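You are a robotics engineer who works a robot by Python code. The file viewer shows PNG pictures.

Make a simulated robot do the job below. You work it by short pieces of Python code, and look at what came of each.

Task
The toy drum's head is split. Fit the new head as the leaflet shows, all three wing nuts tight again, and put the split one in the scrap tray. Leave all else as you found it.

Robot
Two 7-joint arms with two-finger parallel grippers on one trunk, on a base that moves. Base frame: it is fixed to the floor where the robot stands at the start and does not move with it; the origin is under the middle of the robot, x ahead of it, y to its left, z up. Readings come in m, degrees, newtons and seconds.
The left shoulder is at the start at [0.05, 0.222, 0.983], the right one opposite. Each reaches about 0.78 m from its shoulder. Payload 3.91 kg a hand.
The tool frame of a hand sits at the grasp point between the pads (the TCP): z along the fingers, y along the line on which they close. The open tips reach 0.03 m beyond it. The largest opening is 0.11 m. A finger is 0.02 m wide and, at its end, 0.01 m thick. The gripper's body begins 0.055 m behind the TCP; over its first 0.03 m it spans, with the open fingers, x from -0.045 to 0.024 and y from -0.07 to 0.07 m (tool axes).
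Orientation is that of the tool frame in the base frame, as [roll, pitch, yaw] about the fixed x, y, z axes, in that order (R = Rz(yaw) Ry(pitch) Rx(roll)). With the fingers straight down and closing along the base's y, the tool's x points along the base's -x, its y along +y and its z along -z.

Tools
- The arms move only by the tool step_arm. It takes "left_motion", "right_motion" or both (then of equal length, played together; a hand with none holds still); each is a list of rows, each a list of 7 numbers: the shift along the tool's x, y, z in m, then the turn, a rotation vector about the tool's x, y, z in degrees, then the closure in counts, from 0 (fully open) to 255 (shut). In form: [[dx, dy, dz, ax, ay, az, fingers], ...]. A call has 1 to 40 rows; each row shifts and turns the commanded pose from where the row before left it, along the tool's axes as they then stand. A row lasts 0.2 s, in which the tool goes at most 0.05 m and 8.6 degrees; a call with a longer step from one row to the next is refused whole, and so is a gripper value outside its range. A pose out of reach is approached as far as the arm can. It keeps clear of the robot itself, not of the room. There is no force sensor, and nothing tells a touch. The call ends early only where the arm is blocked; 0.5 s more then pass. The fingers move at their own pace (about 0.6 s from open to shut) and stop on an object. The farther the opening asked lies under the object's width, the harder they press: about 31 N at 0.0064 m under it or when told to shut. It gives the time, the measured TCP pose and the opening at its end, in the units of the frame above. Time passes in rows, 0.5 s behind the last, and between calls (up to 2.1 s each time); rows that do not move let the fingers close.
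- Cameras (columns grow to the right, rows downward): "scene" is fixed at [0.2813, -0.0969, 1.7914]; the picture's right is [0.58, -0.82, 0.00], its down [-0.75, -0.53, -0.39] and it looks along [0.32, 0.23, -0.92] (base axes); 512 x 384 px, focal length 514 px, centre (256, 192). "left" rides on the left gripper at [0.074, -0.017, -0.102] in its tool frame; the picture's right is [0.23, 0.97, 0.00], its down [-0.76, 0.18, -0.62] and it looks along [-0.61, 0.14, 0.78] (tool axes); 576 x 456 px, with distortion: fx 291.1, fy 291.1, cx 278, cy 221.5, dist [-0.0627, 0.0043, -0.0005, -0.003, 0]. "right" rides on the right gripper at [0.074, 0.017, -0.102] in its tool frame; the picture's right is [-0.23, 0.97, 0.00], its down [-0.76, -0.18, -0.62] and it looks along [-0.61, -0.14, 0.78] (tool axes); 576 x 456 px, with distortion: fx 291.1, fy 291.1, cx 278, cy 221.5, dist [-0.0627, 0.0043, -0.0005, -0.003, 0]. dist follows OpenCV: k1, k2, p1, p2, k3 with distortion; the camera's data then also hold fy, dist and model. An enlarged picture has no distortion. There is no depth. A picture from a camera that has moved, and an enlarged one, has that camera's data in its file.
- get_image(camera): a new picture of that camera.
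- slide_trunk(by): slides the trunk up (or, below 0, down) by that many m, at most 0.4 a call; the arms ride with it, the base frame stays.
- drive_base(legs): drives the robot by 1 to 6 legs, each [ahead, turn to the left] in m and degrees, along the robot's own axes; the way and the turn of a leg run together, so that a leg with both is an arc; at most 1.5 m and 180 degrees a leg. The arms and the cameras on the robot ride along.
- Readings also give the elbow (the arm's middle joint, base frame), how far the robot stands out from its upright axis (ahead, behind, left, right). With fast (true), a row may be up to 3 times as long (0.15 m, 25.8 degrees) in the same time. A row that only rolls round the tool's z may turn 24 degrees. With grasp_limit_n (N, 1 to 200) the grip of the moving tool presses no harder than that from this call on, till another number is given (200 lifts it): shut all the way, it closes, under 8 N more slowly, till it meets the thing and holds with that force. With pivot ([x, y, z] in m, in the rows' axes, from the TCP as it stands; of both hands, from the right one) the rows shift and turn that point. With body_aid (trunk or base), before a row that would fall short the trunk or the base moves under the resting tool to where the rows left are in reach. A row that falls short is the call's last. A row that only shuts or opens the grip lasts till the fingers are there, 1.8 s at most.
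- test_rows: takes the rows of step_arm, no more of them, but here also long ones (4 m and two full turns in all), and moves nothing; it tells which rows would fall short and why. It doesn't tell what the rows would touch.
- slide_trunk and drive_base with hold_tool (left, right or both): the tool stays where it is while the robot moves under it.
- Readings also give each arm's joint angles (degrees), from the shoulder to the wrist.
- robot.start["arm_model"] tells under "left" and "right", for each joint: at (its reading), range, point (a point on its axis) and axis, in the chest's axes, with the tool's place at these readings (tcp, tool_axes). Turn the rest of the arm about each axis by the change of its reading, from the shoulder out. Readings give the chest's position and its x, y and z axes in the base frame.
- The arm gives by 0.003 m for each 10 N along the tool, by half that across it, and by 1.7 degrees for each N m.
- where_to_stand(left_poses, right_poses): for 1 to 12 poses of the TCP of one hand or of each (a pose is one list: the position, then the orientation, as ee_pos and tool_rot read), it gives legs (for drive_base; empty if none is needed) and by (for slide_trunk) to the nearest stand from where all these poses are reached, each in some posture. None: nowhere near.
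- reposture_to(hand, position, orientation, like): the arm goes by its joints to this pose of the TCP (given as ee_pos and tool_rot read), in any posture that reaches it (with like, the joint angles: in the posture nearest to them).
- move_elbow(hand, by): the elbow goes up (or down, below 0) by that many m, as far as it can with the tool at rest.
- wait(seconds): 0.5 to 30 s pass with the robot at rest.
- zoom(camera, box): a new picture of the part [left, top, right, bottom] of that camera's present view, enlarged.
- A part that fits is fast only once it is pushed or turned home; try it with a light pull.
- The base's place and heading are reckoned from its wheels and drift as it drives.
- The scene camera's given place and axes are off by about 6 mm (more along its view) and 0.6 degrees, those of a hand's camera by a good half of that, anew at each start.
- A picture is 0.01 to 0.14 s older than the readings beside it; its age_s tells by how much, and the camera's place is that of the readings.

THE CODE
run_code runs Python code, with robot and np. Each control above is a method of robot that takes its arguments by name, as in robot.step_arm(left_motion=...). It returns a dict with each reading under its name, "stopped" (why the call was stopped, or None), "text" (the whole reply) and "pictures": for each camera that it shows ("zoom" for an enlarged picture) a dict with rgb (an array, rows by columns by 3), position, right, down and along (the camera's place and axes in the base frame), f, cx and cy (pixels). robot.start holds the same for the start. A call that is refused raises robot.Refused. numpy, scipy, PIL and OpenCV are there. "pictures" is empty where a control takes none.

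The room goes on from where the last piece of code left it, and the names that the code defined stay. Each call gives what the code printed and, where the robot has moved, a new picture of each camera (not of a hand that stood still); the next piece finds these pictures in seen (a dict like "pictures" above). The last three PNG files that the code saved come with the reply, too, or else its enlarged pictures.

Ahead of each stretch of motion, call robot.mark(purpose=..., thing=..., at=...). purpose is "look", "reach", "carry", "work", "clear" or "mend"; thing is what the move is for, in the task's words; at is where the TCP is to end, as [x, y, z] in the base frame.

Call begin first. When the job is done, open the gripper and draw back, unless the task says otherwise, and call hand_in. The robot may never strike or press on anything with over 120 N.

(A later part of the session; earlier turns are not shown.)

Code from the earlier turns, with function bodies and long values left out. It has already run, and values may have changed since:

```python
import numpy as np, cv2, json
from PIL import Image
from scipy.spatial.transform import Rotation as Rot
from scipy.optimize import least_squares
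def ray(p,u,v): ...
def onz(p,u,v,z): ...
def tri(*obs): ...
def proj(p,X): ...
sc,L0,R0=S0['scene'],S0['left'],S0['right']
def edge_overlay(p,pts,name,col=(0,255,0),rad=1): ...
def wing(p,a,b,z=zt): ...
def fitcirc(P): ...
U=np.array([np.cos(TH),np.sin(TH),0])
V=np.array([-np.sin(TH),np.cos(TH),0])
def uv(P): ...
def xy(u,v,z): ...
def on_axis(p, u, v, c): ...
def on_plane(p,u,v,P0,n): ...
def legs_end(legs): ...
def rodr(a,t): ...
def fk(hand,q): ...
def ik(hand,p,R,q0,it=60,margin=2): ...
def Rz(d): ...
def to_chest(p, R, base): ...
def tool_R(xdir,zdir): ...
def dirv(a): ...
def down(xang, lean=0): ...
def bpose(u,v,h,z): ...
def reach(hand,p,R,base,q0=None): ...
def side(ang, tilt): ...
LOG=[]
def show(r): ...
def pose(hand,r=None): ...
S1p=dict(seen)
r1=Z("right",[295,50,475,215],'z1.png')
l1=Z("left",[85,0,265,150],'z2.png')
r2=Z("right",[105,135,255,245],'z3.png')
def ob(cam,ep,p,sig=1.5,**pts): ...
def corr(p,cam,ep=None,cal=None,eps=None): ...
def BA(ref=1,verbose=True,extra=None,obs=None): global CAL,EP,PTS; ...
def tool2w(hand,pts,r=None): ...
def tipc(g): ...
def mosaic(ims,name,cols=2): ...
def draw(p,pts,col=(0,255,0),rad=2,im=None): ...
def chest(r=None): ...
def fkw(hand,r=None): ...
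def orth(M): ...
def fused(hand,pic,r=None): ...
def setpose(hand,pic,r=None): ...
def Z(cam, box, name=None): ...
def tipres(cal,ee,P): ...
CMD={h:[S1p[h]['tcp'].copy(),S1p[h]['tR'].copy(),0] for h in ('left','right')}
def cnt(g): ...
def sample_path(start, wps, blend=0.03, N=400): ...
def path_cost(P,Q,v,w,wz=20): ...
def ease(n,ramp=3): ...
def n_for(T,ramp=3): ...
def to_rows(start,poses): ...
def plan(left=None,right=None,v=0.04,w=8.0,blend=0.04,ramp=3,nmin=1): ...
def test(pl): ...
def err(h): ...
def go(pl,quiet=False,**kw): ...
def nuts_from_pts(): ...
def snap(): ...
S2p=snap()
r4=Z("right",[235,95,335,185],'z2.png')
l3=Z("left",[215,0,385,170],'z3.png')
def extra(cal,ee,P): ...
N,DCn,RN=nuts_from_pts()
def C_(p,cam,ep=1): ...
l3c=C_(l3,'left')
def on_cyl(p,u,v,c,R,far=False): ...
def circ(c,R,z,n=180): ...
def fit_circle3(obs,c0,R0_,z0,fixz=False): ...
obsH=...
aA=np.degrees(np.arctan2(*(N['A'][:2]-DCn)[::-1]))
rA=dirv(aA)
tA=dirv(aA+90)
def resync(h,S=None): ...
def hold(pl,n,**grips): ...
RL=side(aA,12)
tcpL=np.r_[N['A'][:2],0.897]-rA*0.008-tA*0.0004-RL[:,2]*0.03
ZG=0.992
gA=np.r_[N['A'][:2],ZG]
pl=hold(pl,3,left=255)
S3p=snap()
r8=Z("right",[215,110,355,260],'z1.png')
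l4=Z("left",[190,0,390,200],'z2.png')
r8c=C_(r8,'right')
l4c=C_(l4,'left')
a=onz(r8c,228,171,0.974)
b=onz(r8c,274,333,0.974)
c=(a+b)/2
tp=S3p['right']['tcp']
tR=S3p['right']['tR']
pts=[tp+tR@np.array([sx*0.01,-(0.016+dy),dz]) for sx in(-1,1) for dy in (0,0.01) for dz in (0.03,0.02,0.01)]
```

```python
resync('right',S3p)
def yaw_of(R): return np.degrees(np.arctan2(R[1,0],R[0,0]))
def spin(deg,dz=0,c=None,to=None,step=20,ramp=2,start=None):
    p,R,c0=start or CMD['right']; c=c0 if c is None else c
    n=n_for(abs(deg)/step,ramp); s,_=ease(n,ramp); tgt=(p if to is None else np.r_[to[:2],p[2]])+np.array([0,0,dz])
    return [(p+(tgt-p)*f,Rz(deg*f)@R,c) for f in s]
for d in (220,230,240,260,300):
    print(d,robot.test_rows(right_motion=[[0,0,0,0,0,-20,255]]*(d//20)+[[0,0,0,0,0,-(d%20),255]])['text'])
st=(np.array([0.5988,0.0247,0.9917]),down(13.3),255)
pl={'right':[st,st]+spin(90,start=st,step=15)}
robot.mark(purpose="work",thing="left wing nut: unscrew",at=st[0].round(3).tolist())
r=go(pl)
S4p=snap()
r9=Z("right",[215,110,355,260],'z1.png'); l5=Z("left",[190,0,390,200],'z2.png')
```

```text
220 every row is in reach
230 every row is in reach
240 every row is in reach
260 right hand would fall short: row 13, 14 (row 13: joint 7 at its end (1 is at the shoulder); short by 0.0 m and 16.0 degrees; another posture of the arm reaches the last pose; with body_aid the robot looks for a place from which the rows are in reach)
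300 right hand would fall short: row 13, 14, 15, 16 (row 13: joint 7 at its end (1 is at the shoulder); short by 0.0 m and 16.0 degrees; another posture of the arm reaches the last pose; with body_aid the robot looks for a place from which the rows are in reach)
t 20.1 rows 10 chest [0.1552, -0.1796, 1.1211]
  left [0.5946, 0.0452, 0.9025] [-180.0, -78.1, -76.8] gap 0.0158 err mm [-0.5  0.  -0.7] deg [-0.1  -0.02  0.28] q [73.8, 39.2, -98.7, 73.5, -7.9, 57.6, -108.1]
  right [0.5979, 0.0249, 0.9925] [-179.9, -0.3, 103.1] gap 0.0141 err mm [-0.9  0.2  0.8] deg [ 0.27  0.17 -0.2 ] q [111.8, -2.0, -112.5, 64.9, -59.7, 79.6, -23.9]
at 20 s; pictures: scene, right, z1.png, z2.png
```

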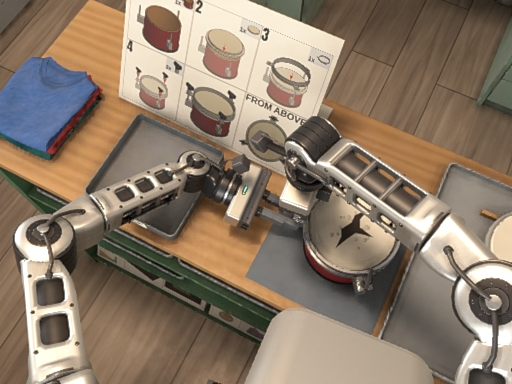

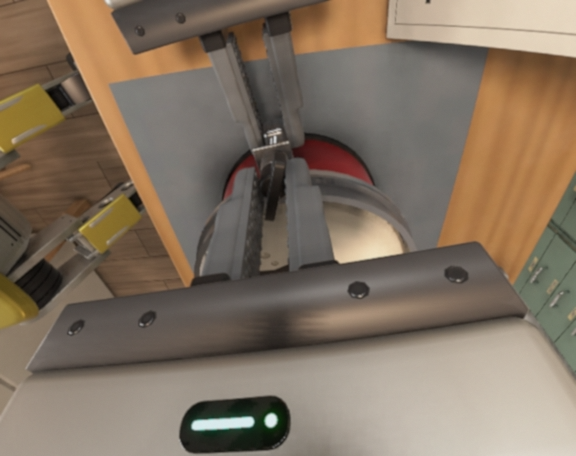

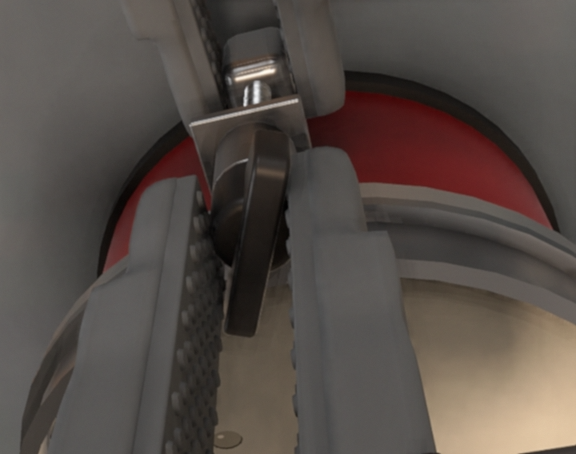

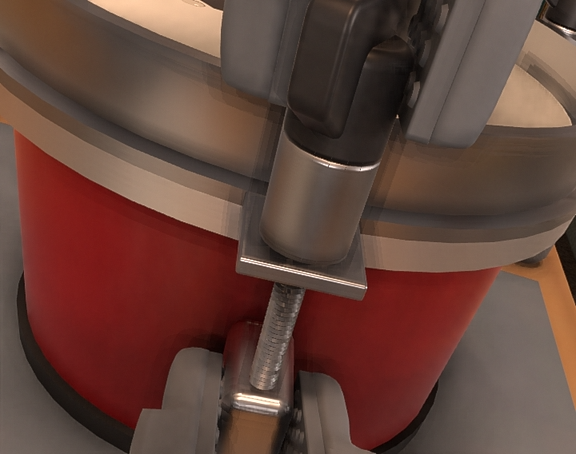

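```python
for d in (140,145,150,155):
    print(d,robot.test_rows(right_motion=[[0,0,0,0,0,-20,255]]*(d//20)+[[0,0,0,0,0,-(d%20),255]])['text'][:60])
r=go({'right':spin(145,dz=0.0003)})
S5p=snap()
r10=Z("right",[215,110,355,260],'z1.png'); l6=Z("left",[190,0,390,200],'z2.png')
mosaic([cv2.resize(p['rgb'][130:310,220:400],None,fx=2.5,fy=2.5,interpolation=cv2.INTER_CUBIC) for p in (l4,l5,l6)],'z3.png',3)
```

```text
140 every row is in reach
145 every row is in reach
150 every row is in reach
155 every row is in reach
t 22.5 rows 10 chest [0.1551, -0.1799, 1.1211]
  left [0.5947, 0.0453, 0.9024] [179.9, -78.0, -76.7] gap 0.0158 err mm [-0.4  0.1 -0.8] deg [-0.    0.02  0.28] q [73.9, 39.1, -98.8, 73.4, -7.9, 57.6, -108.0]
  right [0.5994, 0.0246, 0.9932] [179.7, 0.0, -111.8] gap 0.0138 err mm [ 0.6 -0.1  1.2] deg [ 0.11  0.28 -0.1 ] q [104.0, 0.2, -99.6, 64.9, -73.1, 87.5, -165.6]
at 22 s; pictures: scene, right, z1.png, z2.png, z3.png
```

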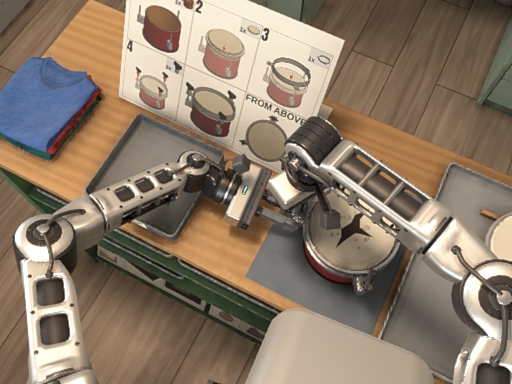

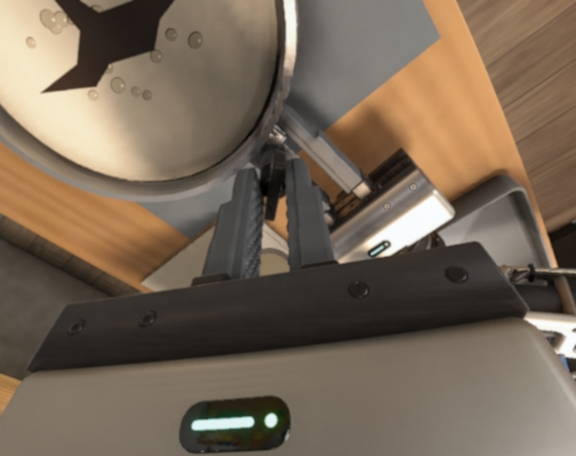

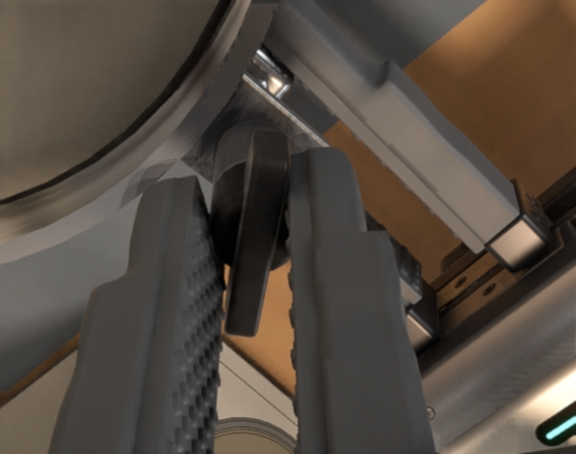

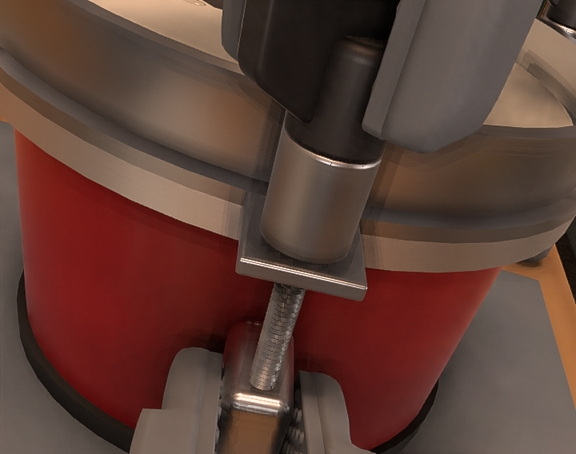

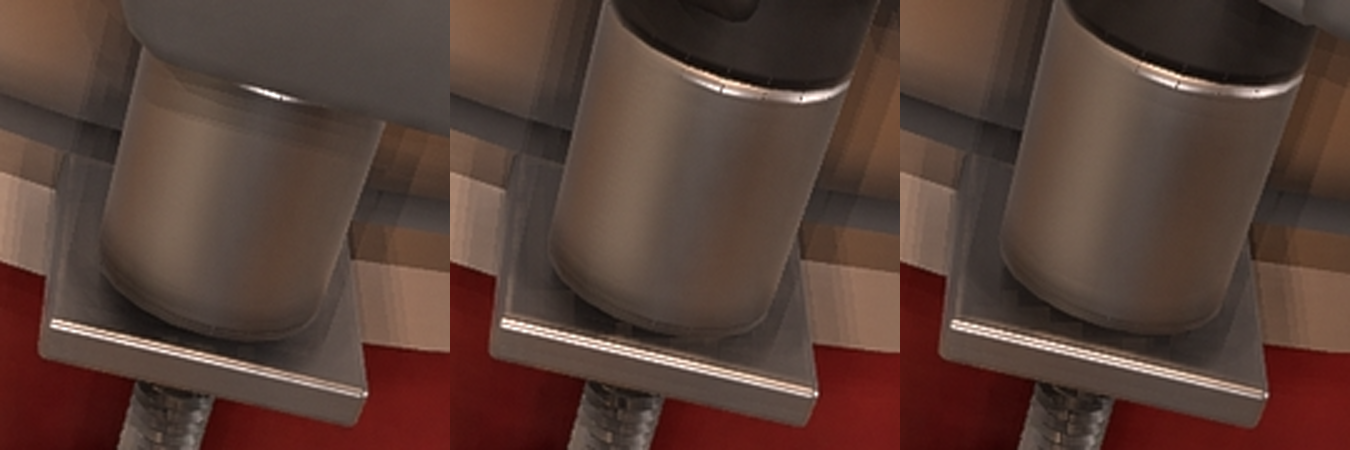

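```python
def spinrows(d,c=255,step=20): 
    s=np.sign(d); d=abs(d); return [[0,0,0,0,0,-s*step,c]]*int(d//step)+[[0,0,0,0,0,-s*(d%step),c]]
for d in (335,345,350,355):
    print(d,robot.test_rows(right_motion=spinrows(-d))['text'][:100])
```

```text
335 every row is in reach
345 every row is in reach
350 every row is in reach
355 every row is in reach
at 22 s; pictures: scene
```

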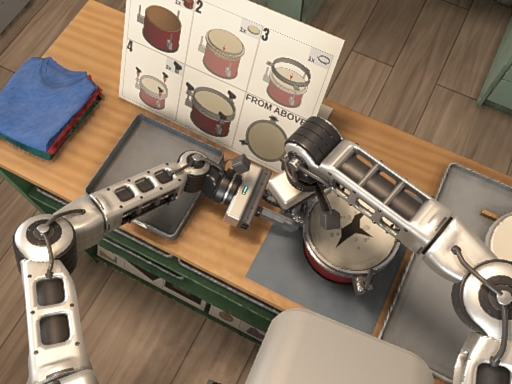

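```python
OPENC=cnt(0.043)
def grip_row(c,start=None,h='right'):
    p,R,_=start or CMD[h]; return [(p.copy(),R.copy(),c)]
def cycle(deg=355,zback=0.0,dz=0.001,step=23.5):
    a=grip_row(OPENC); a+=spin(-deg,dz=zback,start=a[-1],step=step,ramp=2); a+=grip_row(255,a[-1]); a+=spin(deg,dz=dz,start=a[-1],step=step,ramp=2)
    return {'right':a}
def ring_z(name=None):
    p=Z("left",[255,20,355,120]); 
    if name: Image.fromarray(p['rgb']).save(name)
    return p
RZ=[ring_z()]
pl=cycle(355,zback=0.0005,dz=0.002); print(len(pl['right']),test(pl))
r=go(pl)
RZ.append(ring_z()); mosaic([p['rgb'] for p in RZ],'z1.png',2)
r11=Z("right",[215,110,355,260],'z2.png')
```

```text
36 every row is in reach
t 30.9 rows 36 chest [0.1549, -0.1798, 1.1199]
  left [0.5948, 0.0453, 0.9025] [179.7, -77.9, -76.5] gap 0.0158 err mm [-0.3  0.1 -0.7] deg [0.08 0.08 0.29] q [74.9, 39.1, -100.2, 73.6, -6.7, 57.5, -108.7]
  right [0.5997, 0.0249, 0.9931] [179.6, 0.3, -112.0] gap 0.0139 err mm [ 0.9  0.2 -1.4] deg [ 0.43  0.26 -0.3 ] q [101.5, 0.7, -95.2, 65.1, -77.3, 90.0, -164.6]
at 31 s; pictures: scene, z1.png, z2.png
```

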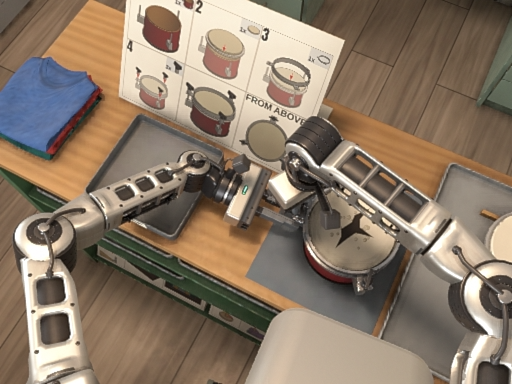

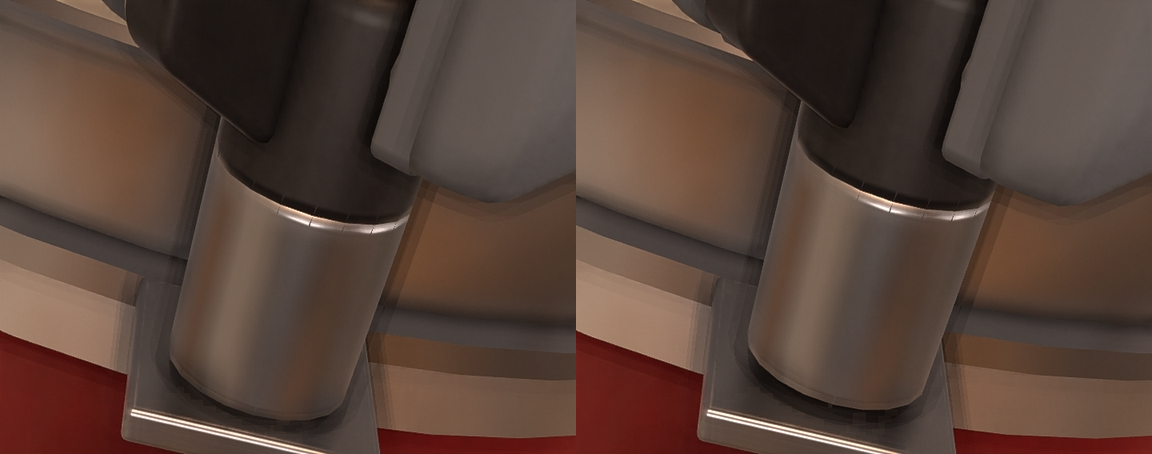

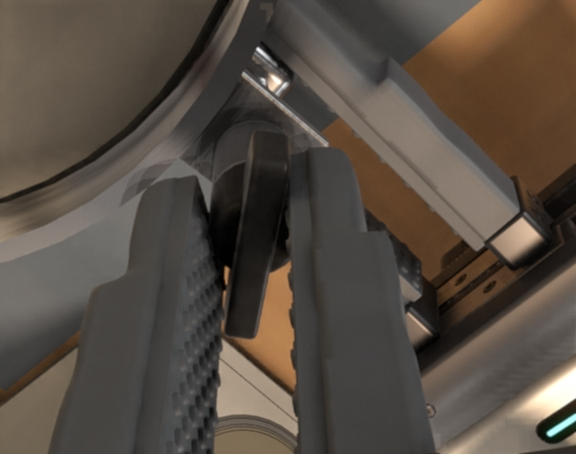

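```python
def ring_row(p):
    g=p['rgb'].astype(float).mean(2)
    col=g[:330,310:335].mean(1); return float(np.argmax(cv2.GaussianBlur(col[:,None],(1,5),1).ravel()[60:])+60)
print([ring_row(p) for p in RZ])
turnsA=(213+360)/360
for k in range(4):
    r=go(cycle(355,zback=-0.001 if k==0 else -0.0015,dz=0.0025),quiet=True); turnsA+=1
    RZ.append(ring_z()); d=(ring_row(RZ[-2])-ring_row(RZ[-1]))/12
    print(round(turnsA,2),'rise mm',round(d,2),'err',err('right')[0].round(1),'gap',r['right_finger_gap'],r['stopped'])
    if r['stopped'] or d>1.6 or d<0.5: break
mosaic([p['rgb'] for p in RZ[-4:]],'z1.png',2)
```

```text
[225.0, 211.0]
2.59 rise mm 1.33 err [ 0.4  1.3 -3.4] gap 0.0144 None
3.59 rise mm 1.33 err [-0.2 -1.4 -2.8] gap 0.0141 None
4.59 rise mm 3.75 err [-0.4 -0.6 -0.6] gap 0.0141 None
at 56 s; pictures: scene, right, z1.png
```

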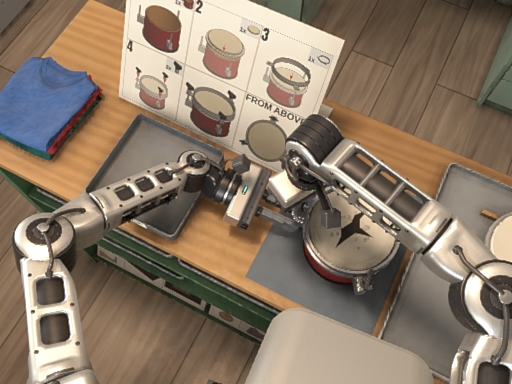

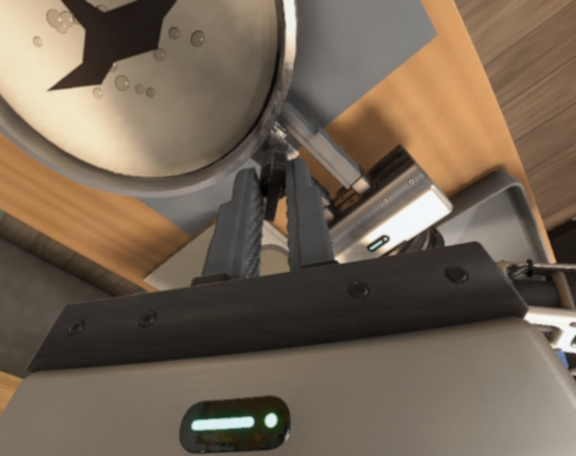

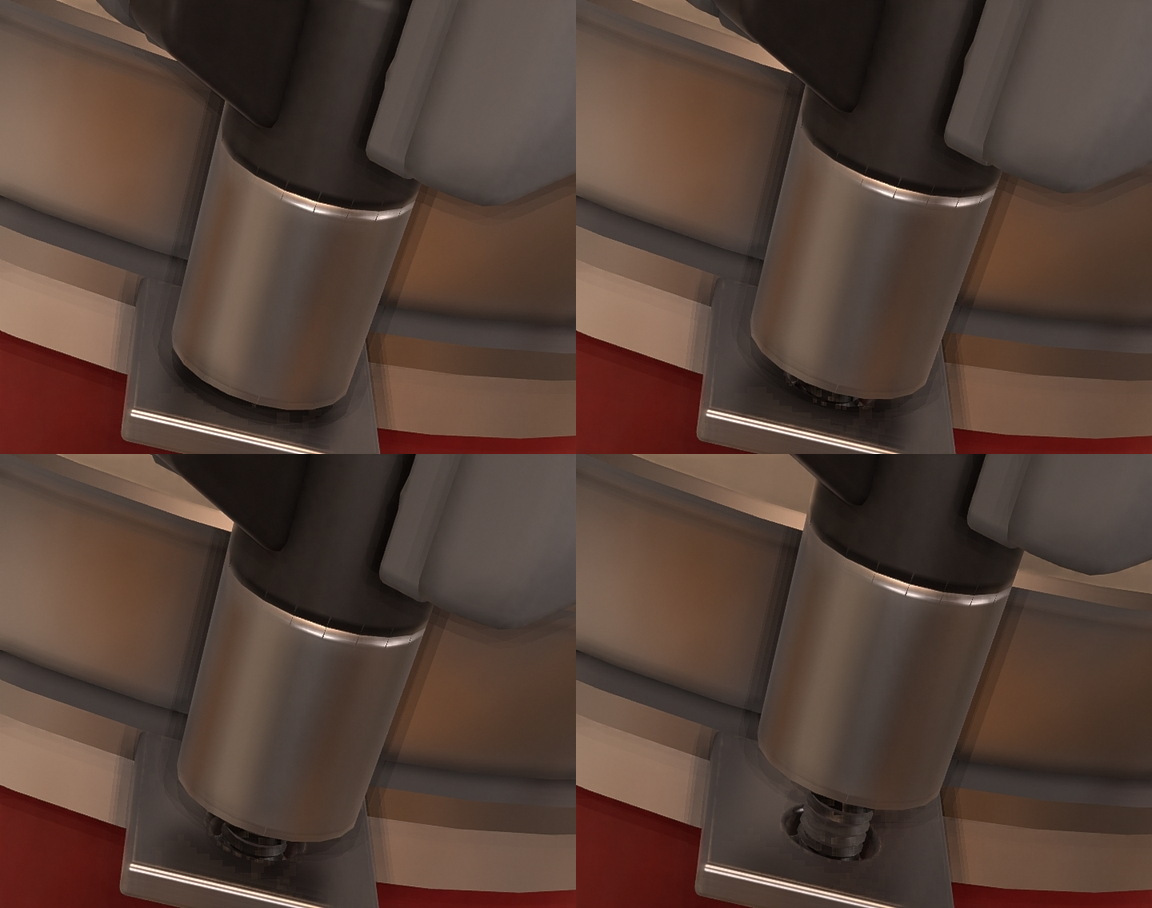

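```python
R1c=C_(S1p['right'],'right'); L1c=C_(S1p['left'],'left'); scc=C_(sc,'scene'); r2c=C_(r2,'right')
def crop(p,box,k):
    x0,y0,x1,y1=box; q=dict(p); q['rgb']=cv2.resize(p['rgb'][y0:y1,x0:x1],None,fx=k,fy=k,interpolation=cv2.INTER_CUBIC)
    q['f']=p['f']*k; q['fy']=p.get('fy',p['f'])*k; q['cx']=(p['cx']-x0+0.5)*k-0.5; q['cy']=(p['cy']-y0+0.5)*k-0.5; return q
def rect(p,z,u0,u1,v0,v1,res=0.0005):
    us=np.arange(u1,u0,-res); vs=np.arange(v1,v0,-res); UU,VV=np.meshgrid(us,vs,indexing='ij')
    P=UU.reshape(-1,1)*U+VV.reshape(-1,1)*V+np.array([0,0,z]); m=proj(p,P).astype(np.float32).reshape(*UU.shape,2)
    im=cv2.remap(p['rgb'],m[...,0],m[...,1],cv2.INTER_CUBIC)
    for u in np.arange(np.ceil(u0*20)/20,u1,0.05):
        y=int(round((u1-u)/res)); cv2.line(im,(0,y),(12,y),(0,255,0),1); cv2.putText(im,'%.2f'%u,(14,y+4),0,0.4,(0,255,0),1)
    for v in np.arange(np.ceil(v0*20)/20,v1,0.05):
        x=int(round((v1-v)/res)); cv2.line(im,(x,0),(x,12),(0,255,0),1); cv2.putText(im,'%.2f'%v,(x-18,26),0,0.4,(0,255,0),1)
    return im
Image.fromarray(rect(R1c,0.851,0.42,0.92,-0.72,-0.22)).save('z1.png')
Image.fromarray(rect(scc,0.851,0.42,0.92,-0.72,-0.22)).save('z2.png')
Image.fromarray(rect(L1c,0.851,0.42,0.92,-0.72,-0.22)).save('z3.png')
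```

```text
at 56 s; pictures: z1.png, z2.png, z3.png
```

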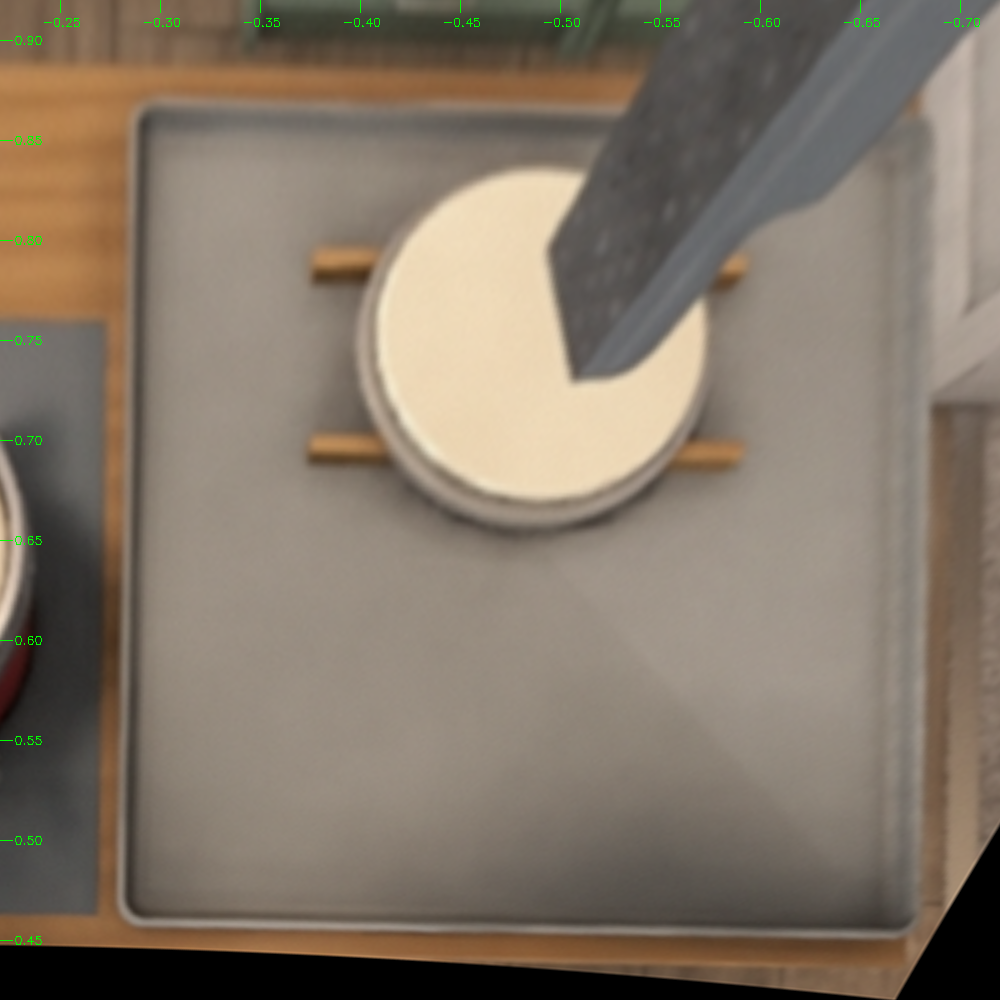

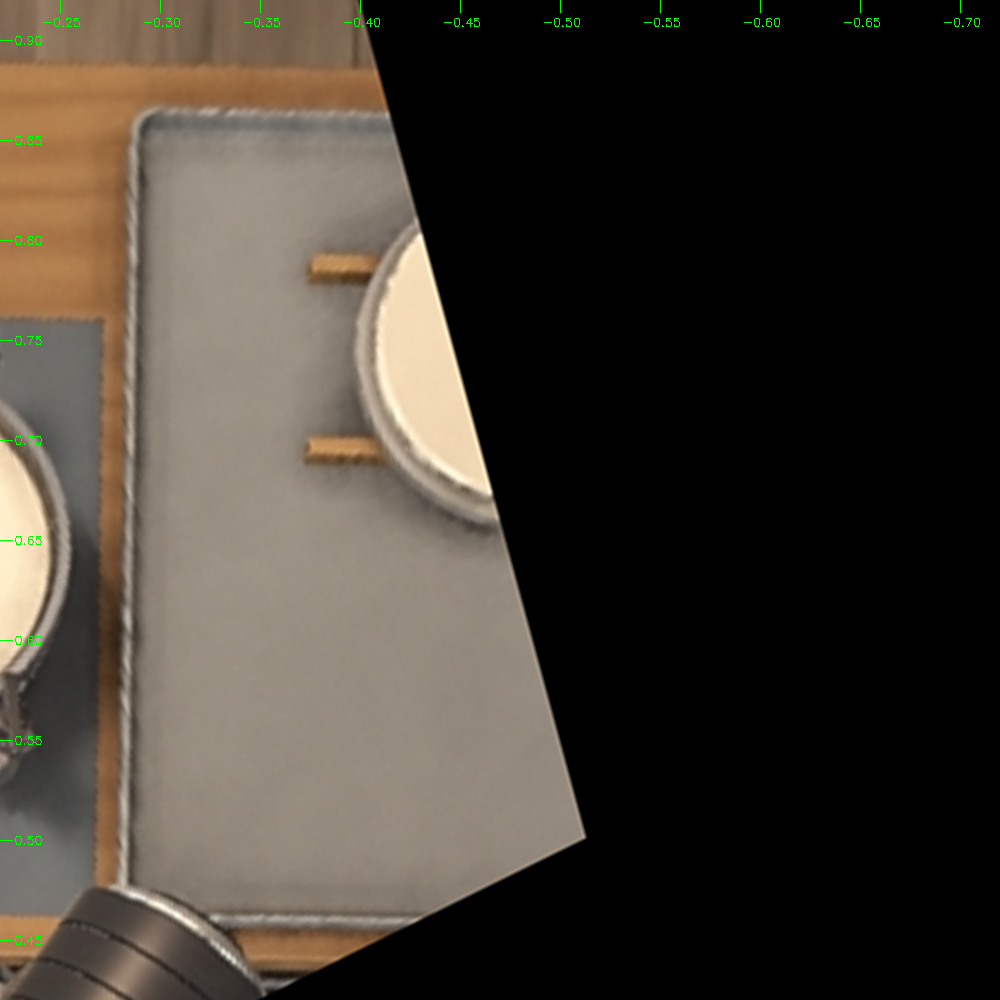

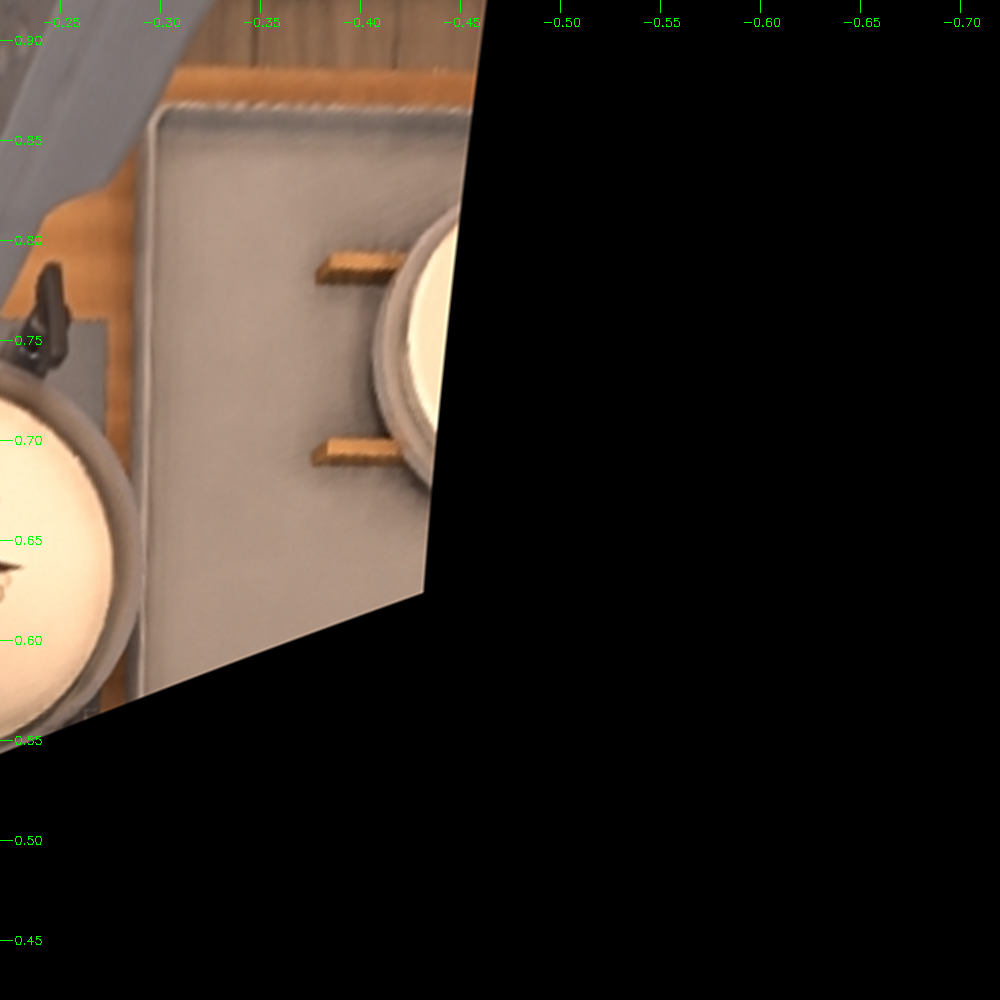

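```python
p,R,c=CMD['right']
robot.mark(purpose="carry",thing="left wing nut to the parts tray",at=xy(0.62,-0.335,0.906).round(3).tolist())
r=go(plan(right=[(p+[0,0,0.012],R,255)],v=0.008,ramp=1))
S6p=snap(); l7=Z("left",[240,0,370,130],'z1.png'); r12=Z("right",[215,110,355,260],'z2.png')
```

```text
t 57.0 rows 3 chest [0.1552, -0.1796, 1.1207]
  left [0.5944, 0.0454, 0.9025] [179.7, -77.7, -76.5] gap 0.0158 err mm [-0.7  0.2 -0.7] deg [0.28 0.13 0.29] q [74.9, 39.2, -100.3, 73.7, -6.8, 57.4, -108.6]
  right [0.5991, 0.0247, 1.0096] [179.7, 0.2, -112.5] gap 0.0141 err mm [ 0.3  0.  -0.4] deg [ 0.3  0.2 -0.8] q [102.9, 0.3, -94.2, 64.0, -76.3, 91.7, -164.8]
at 57 s; pictures: scene, right, z1.png, z2.png
```

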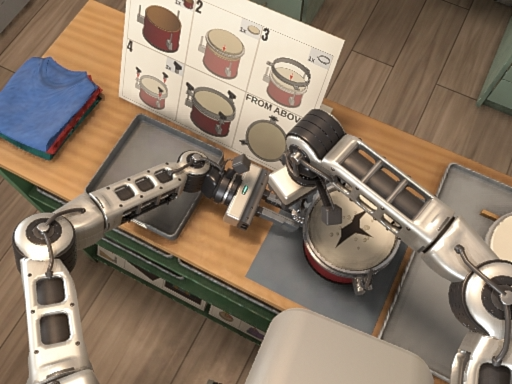

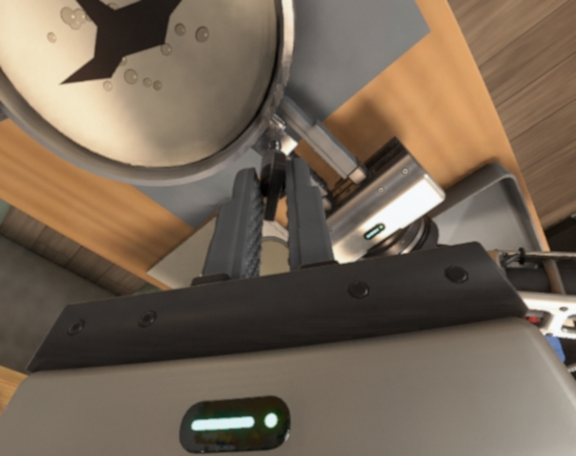

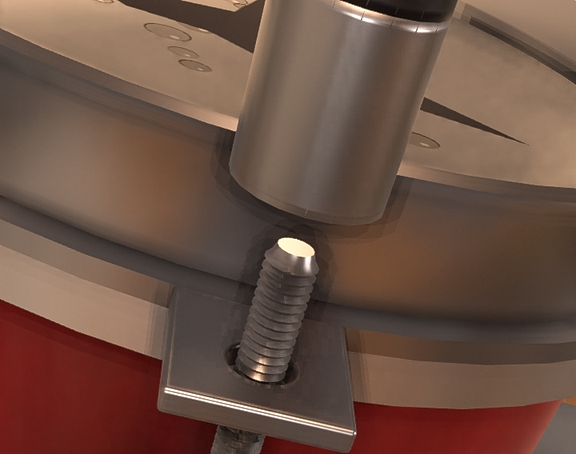

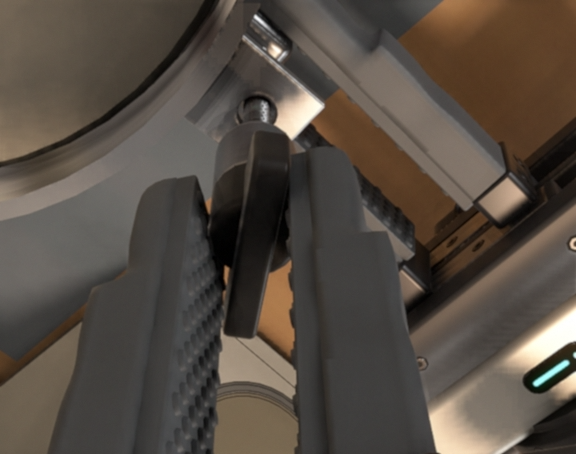

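```python
l7c=C_(l7,'left'); cA=np.array([0.5988,0.0247,0])
print('stud top',on_axis(l7c,296,247,cA),'hole',on_axis(l7c,262,366,cA),on_axis(l7c,225,358,cA),on_axis(l7c,300,376,cA))
nb=on_cyl(l7c,306,219,cA,0.008); print('nut bottom',nb,'ring',on_cyl(l7c,355,17,cA,0.008),S6p['right']['tcp'])
print('ear top edge',on_plane(l7c,255,404,cA+rA*0.009,rA))
NUTB=S6p['right']['tcp'][2]-nb[2]; print(NUTB)
ZF=0.853
TN={'A':xy(0.62,-0.335,0),'C':xy(0.56,-0.335,0),'B':xy(0.50,-0.335,0)}
def carry_out(k,src,xang,zlow):
    p,R,c=CMD['right']; T=TN[k]; Rt=down(xang)
    return plan(right=[(np.r_[p[:2],1.05],R,255),(np.r_[(T+0.25*(np.r_[p[:2],0]-T))[:2],1.05],Rt,255),(np.r_[T[:2],1.0],Rt,255),(np.r_[T[:2],zlow],Rt,255)],v=0.035,ramp=4)
pl=carry_out('A',cA,225,ZF+NUTB-0.0005); print(len(pl['right']),test(pl))
r=go(pl)
S7p=snap(); r13=Z("right",[215,110,355,260],'z2.png')
```

```text
stud top (np.float64(0.9525596108298066), np.float64(0.0006522987599234142)) hole (np.float64(0.9395018584828901), np.float64(0.0005547337068395034)) (np.float64(0.9391983059029999), np.float64(0.00478275783225277)) (np.float64(0.9398045956524453), np.float64(0.0038413888950115443))
nut bottom [0.5986 0.0327 0.9582] ring [0.5994 0.0327 0.9733] [0.5994 0.0234 1.0098]
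ear top edge [0.5982 0.0338 0.94  ]
0.05159162957513064
16 every row is in reach
t 60.4 rows 16 chest [0.155, -0.1792, 1.122]
  left [0.5944, 0.0454, 0.9025] [179.7, -77.7, -76.6] gap 0.0158 err mm [-0.7  0.2 -0.7] deg [0.28 0.13 0.19] q [74.7, 39.0, -100.3, 73.3, -6.7, 57.5, -108.8]
  right [0.661, -0.2419, 0.9064] [180.0, 0.4, -135.3] gap 0.0141 err mm [-0.9  0.1  2.3] deg [ 0.28 -0.28 -0.3 ] q [96.3, 49.1, -103.3, 100.4, -87.5, 80.6, -154.7]
at 60 s; pictures: scene, right, z2.png
```

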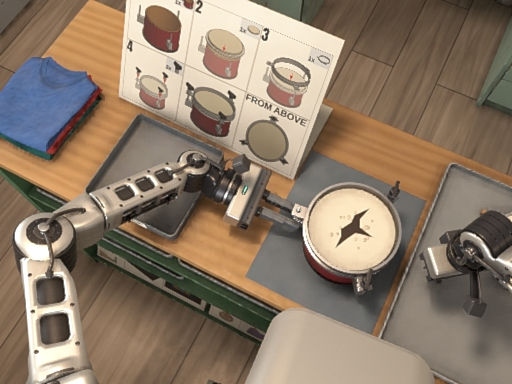

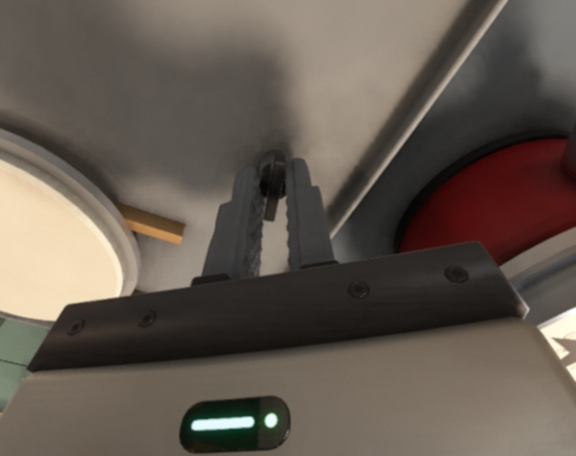

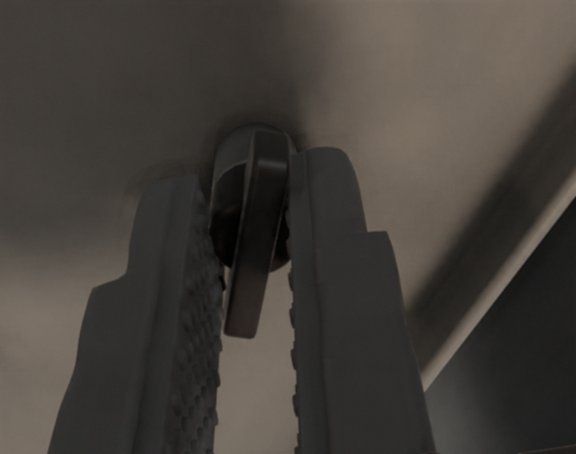

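```python
r14=Z("right",[0,110,200,330],'z1.png')
PLACE={'A':(S7p['right']['tcp'].copy(),S7p['right']['tR'].copy())}
def to_nut(P,x0,x1,zg=ZG,pre=True):
    p,R,c=CMD['right']; o=cnt(0.038); P=np.r_[P[:2],0]; p0=np.r_[p[:2],0]
    f=lambda s: down(x0+(x1-x0)*s)
    wps=[(p+[0,0,0.03],R,o),(p0+[0,0,1.02],f(0.3),o),((p0+P)/2+[0,0,1.05],f(0.65),o),(P+[0,0,1.035],f(1),o),(P+[0,0,zg],f(1),o)]
    return wps
def path_cost(P,Q,v,w,wz=20):
    dp=np.linalg.norm(np.diff(P,axis=0),axis=1)
    rv=np.degrees(Rot.from_matrix(np.einsum('nji,njk->nik',Q[:-1],Q[1:])).as_rotvec())
    return np.r_[0,np.cumsum(np.maximum(np.maximum(dp/v,np.linalg.norm(rv,axis=1)/w),1e-9))]
NCp=N['C']+[-0.001,0.0013,0]
robot.mark(purpose="clear",thing="left wing nut, standing in the parts tray",at=(CMD['right'][0]+[0,0,0.002]).round(3).tolist())
p,R,c=CMD['right']
r=go({'right':[(p+[0,0,0.0015],R,cnt(0.025)),(p+[0,0,0.0015],R,cnt(0.038))]},quiet=True)
pl=plan(right=to_nut(NCp,225,13.2),w=8.4); print(len(pl['right']),test(pl))
robot.mark(purpose="reach",thing="far wing nut",at=[*NCp[:2].round(3),ZG])
r=go(pl)
S8p=snap(); r15=Z("right",[215,110,355,260],'z2.png')
```

```text
30 every row is in reach
t 67.3 rows 30 chest [0.1556, -0.1803, 1.1202]
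  left [0.5944, 0.0454, 0.9025] [179.8, -77.7, -76.6] gap 0.0158 err mm [-0.7  0.2 -0.7] deg [0.28 0.11 0.28] q [74.9, 39.1, -100.3, 73.6, -6.7, 57.4, -108.7]
  right [0.7125, -0.0994, 0.9913] [179.9, 0.0, 12.7] gap 0.0381 err mm [-1.6 -1.4 -0.7] deg [-0.1  -0.02 -0.5 ] q [108.0, 16.6, -111.1, 63.5, -67.5, 84.2, 49.3]
at 67 s; pictures: scene, right, z1.png, z2.png
```

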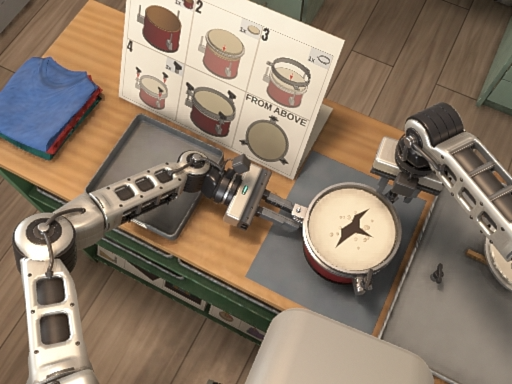

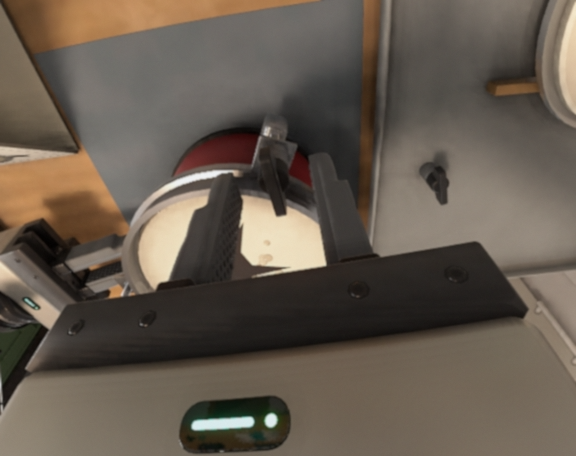

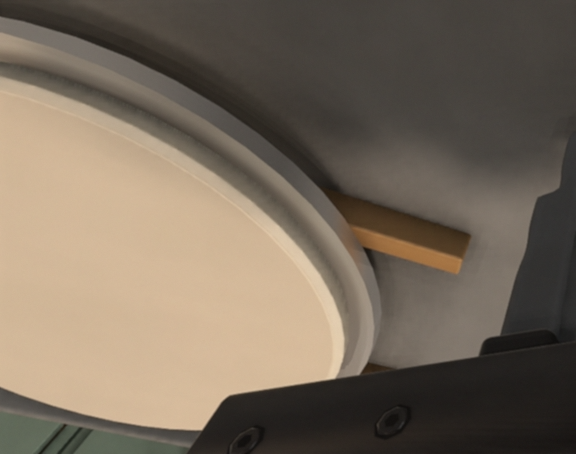

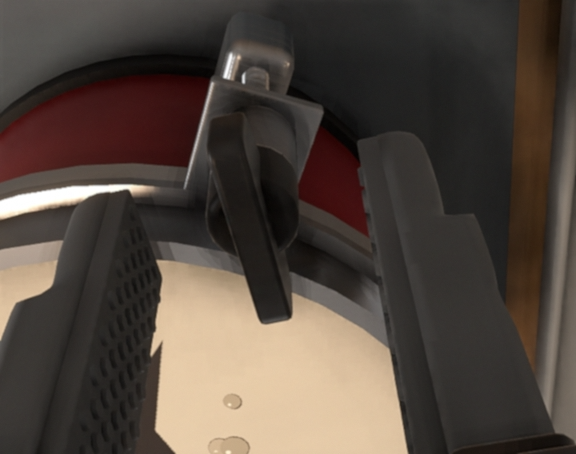

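```python
print('ring z',[round(on_cyl(C_(p,'left'),322,ring_row(p),cA,0.008)[2],5) for p in RZ])
def nut_seen(p,far,near,z=0.974):
    q=C_(p,'right'); a=onz(q,*far,z); b=onz(q,*near,z); print('wing',(a+b)/2,np.linalg.norm(a-b).round(4),np.degrees(np.arctan2(*(a-b)[1::-1])).round(1),'tcp',p['tcp'],'off mm',((a+b)/2-p['tcp'])[:2]*1000); return (a+b)/2
cC=nut_seen(r15,(226,154),(276,320))+[0.0004,0,0]
resync('right',S8p)
st=(np.r_[cC[:2],0.9917],down(13.2),255)
def spinlim(start,sign,guess):
    d=guess
    while 'every row' not in robot.test_rows(right_motion=spinrows(sign*d))['text']: d-=4
    return d
d=spinlim(st,1,240)-3; print('stroke',d)
pl={'right':[(st[0],st[1],cnt(0.03)),st]+spin(d,dz=0.0006,start=st,step=23.5,ramp=3)}
robot.mark(purpose="work",thing="far wing nut: unscrew",at=st[0].round(3).tolist())
r=go(pl)
for k in range(3):
    r=go(cycle(355,zback=0 if k==0 else -0.001,dz=0.002),quiet=True)
    print(k,'err',err('right')[0].round(1),err('right')[1].round(1),'gap',r['right_finger_gap'],r['stopped'],r['right_joint angles'][6],'left',err('left')[0].round(1))
    if r['stopped']: break
r16=Z("right",[215,110,355,260],'z2.png')
```

```text
ring z [np.float64(0.95685), np.float64(0.95779), np.float64(0.95888), np.float64(0.96042), np.float64(0.96164)]
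wing [ 0.7148 -0.0987  0.974 ] 0.0326 13.5 tcp [ 0.7127 -0.0989  0.9917] off mm [2.1442 0.2139]
stroke 221
t 70.9 rows 15 chest [0.1555, -0.1801, 1.1201]
  left [0.5947, 0.0452, 0.9025] [179.8, -77.7, -76.6] gap 0.0158 err mm [-0.4  0.  -0.7] deg [0.28 0.11 0.28] q [74.9, 39.0, -100.3, 73.5, -6.7, 57.4, -108.7]
  right [0.7148, -0.0985, 0.9916] [179.8, 0.3, -125.4] gap 0.0144 err mm [-0.4  0.2 -0.7] deg [ 0.36 -0.01  0.4 ] q [100.2, 18.5, -96.1, 63.0, -79.8, 91.5, -171.0]
0 err [ 0.8  1.1 -0.8] [0.4 0.1 0. ] gap 0.0144 None -171.1 left [-0.5 -0.1 -0.7]
1 err [-0.5  0.2 -0.1] [ 0.4 -0.   0.2] gap 0.0144 None -171.1 left [-0.4 -0.1 -0.7]
2 err [ 0.9 -0.2 -4.7] [ 0.4 -0.1  0.2] gap 0.0144 None -171.0 left [-0.3 -0.2 -0.7]
at 97 s; pictures: scene, right, z2.png
```

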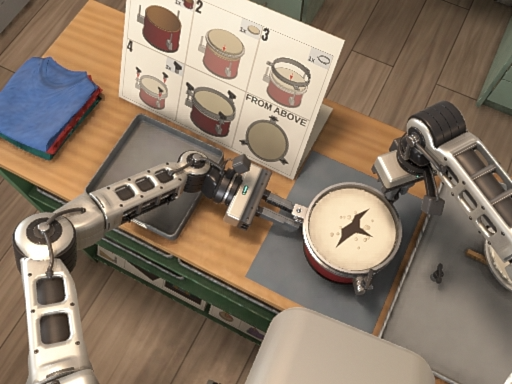

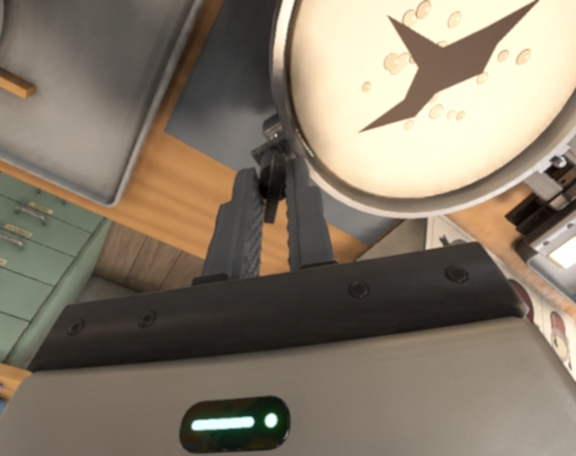

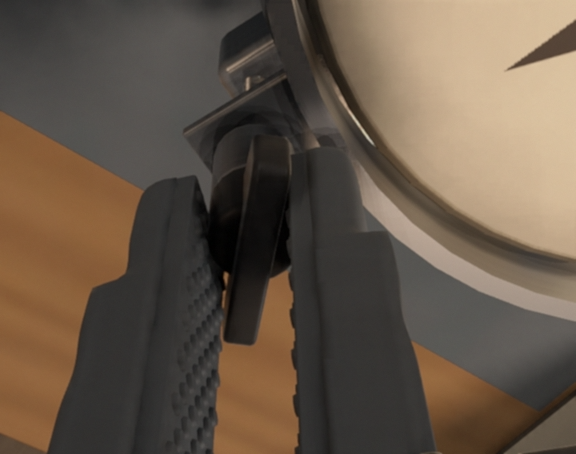

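```python
for L in LOG[-14:]:
    print(L['t'],'chest z',L['chest position'][2],'R',L['right_ee_pos'],'fk',fkw('right',L)[0],'L z',L['left_ee_pos'][2],L['trunk travel left (down, up)'])
S9p=snap(); print(S9p['right']['tcp'],CMD['right'][0],seen['right']['position'])
Image.fromarray(S9p['left']['rgb']).save('z1.png')
Z("scene",[270,160,430,310],'z2.png');
```

```text
20.1 chest z 1.1211 R [0.5979, 0.0249, 0.9925] fk [0.5988 0.0256 0.9936] L z 0.9025 [-0.363, 0.12]
22.5 chest z 1.1211 R [0.5994, 0.0246, 0.9932] fk [0.5987 0.0245 0.9933] L z 0.9024 [-0.363, 0.12]
30.9 chest z 1.1199 R [0.5997, 0.0249, 0.9931] fk [0.5985 0.0247 0.9933] L z 0.9025 [-0.363, 0.12]
39.3 chest z 1.1201 R [0.5992, 0.026, 0.9926] fk [0.5979 0.0254 0.9936] L z 0.9026 [-0.363, 0.12]
47.7 chest z 1.121 R [0.5986, 0.0233, 0.9942] fk [0.5974 0.0247 0.9948] L z 0.9029 [-0.363, 0.12]
56.1 chest z 1.1207 R [0.5984, 0.0241, 0.9974] fk [0.5986 0.025  0.9989] L z 0.9025 [-0.363, 0.12]
57.0 chest z 1.1207 R [0.5991, 0.0247, 1.0096] fk [0.5981 0.0256 1.0104] L z 0.9025 [-0.363, 0.12]
60.4 chest z 1.122 R [0.661, -0.2419, 0.9064] fk [ 0.66   -0.2414  0.9059] L z 0.9025 [-0.363, 0.12]
61.0 chest z 1.1217 R [0.6617, -0.2433, 0.9029] fk [ 0.661  -0.2419  0.9041] L z 0.9025 [-0.363, 0.12]
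67.3 chest z 1.1202 R [0.7125, -0.0994, 0.9913] fk [ 0.7132 -0.0989  0.9918] L z 0.9025 [-0.363, 0.12]
70.9 chest z 1.1201 R [0.7148, -0.0985, 0.9916] fk [ 0.7152 -0.0992  0.992 ] L z 0.9025 [-0.363, 0.12]
79.3 chest z 1.1198 R [0.716, -0.0976, 0.9935] fk [ 0.7163 -0.0989  0.9933] L z 0.9025 [-0.363, 0.12]
87.7 chest z 1.1227 R [0.7147, -0.0985, 0.9952] fk [ 0.7161 -0.0983  0.9942] L z 0.9025 [-0.363, 0.12]
96.6 chest z 1.1224 R [0.7161, -0.0989, 0.9916] fk [ 0.7164 -0.0979  0.9925] L z 0.9025 [-0.363, 0.12]
[ 0.7157 -0.0985  0.9923] [ 0.7152 -0.0987  0.9963] [ 0.6587 -0.1484  1.0951]
at 97 s; pictures: z1.png, z2.png
```

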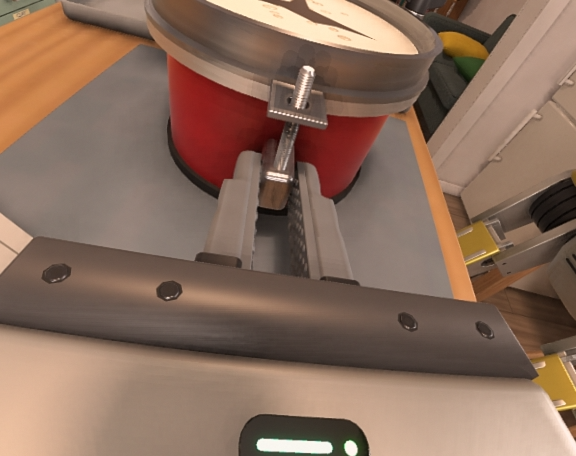

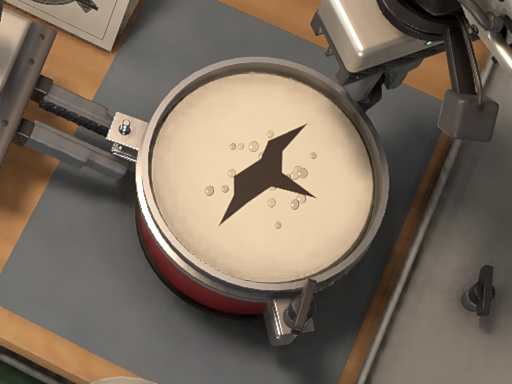

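```python
def shift(a,b,box):
    x0,y0,x1,y1=box; A=cv2.cvtColor(a['rgb'],cv2.COLOR_RGB2GRAY)[y0:y1,x0:x1].astype(np.float32); B=cv2.cvtColor(b['rgb'],cv2.COLOR_RGB2GRAY)[y0:y1,x0:x1].astype(np.float32)
    w=np.eye(2,3,dtype=np.float32); 
    try: cc,w=cv2.findTransformECC(A,B,w,cv2.MOTION_TRANSLATION,(3,100,1e-5),None,3); return w[:,2].round(2),round(cc,3)
    except Exception as e: return None
for box in [(145,0,220,60),(400,20,445,110),(160,120,230,200),(50,0,140,45)]: print(box,shift(S8p['left'],S9p['left'],box))
mosaic([r13['rgb'],r16['rgb']],'z1.png')
```

```text
(145, 0, 220, 60) (array([0.11, 0.08], dtype=float32), 0.971)
(400, 20, 445, 110) (array([-0.05,  0.11], dtype=float32), 0.998)
(160, 120, 230, 200) (array([0.02, 0.  ], dtype=float32), 1.0)
(50, 0, 140, 45) (array([0.35, 0.4 ], dtype=float32), 0.949)
at 97 s; pictures: z1.png
```

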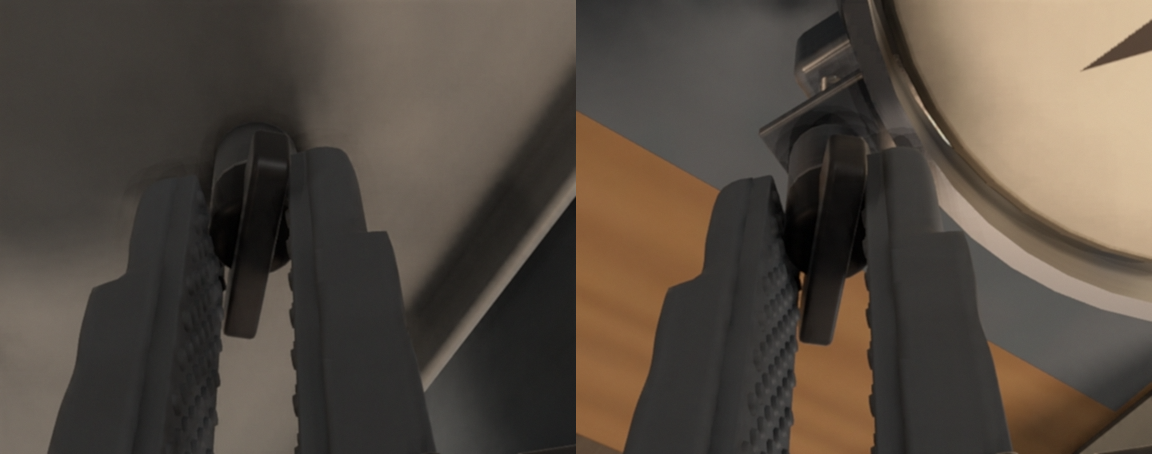

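```python
r=go(cycle(180,zback=-0.001,dz=0.003))
r17=Z("right",[215,110,355,260]); mosaic([r16['rgb'],r17['rgb']],'z1.png')
```

```text
t 102.8 rows 22 chest [0.1563, -0.1793, 1.1226]
  left [0.5942, 0.0458, 0.902] [179.8, -77.9, -76.7] gap 0.0158 err mm [-0.9  0.6 -1.2] deg [0.09 0.06 0.18] q [74.6, 38.9, -100.2, 73.2, -6.7, 57.6, -108.9]
  right [0.7159, -0.0986, 0.9969] [180.0, 0.4, -125.7] gap 0.0142 err mm [ 0.7  0.1 -1.4] deg [ 0.32 -0.23  0.1 ] q [101.3, 18.2, -97.8, 62.8, -78.6, 90.9, -170.8]
at 103 s; pictures: scene, right, z1.png
```

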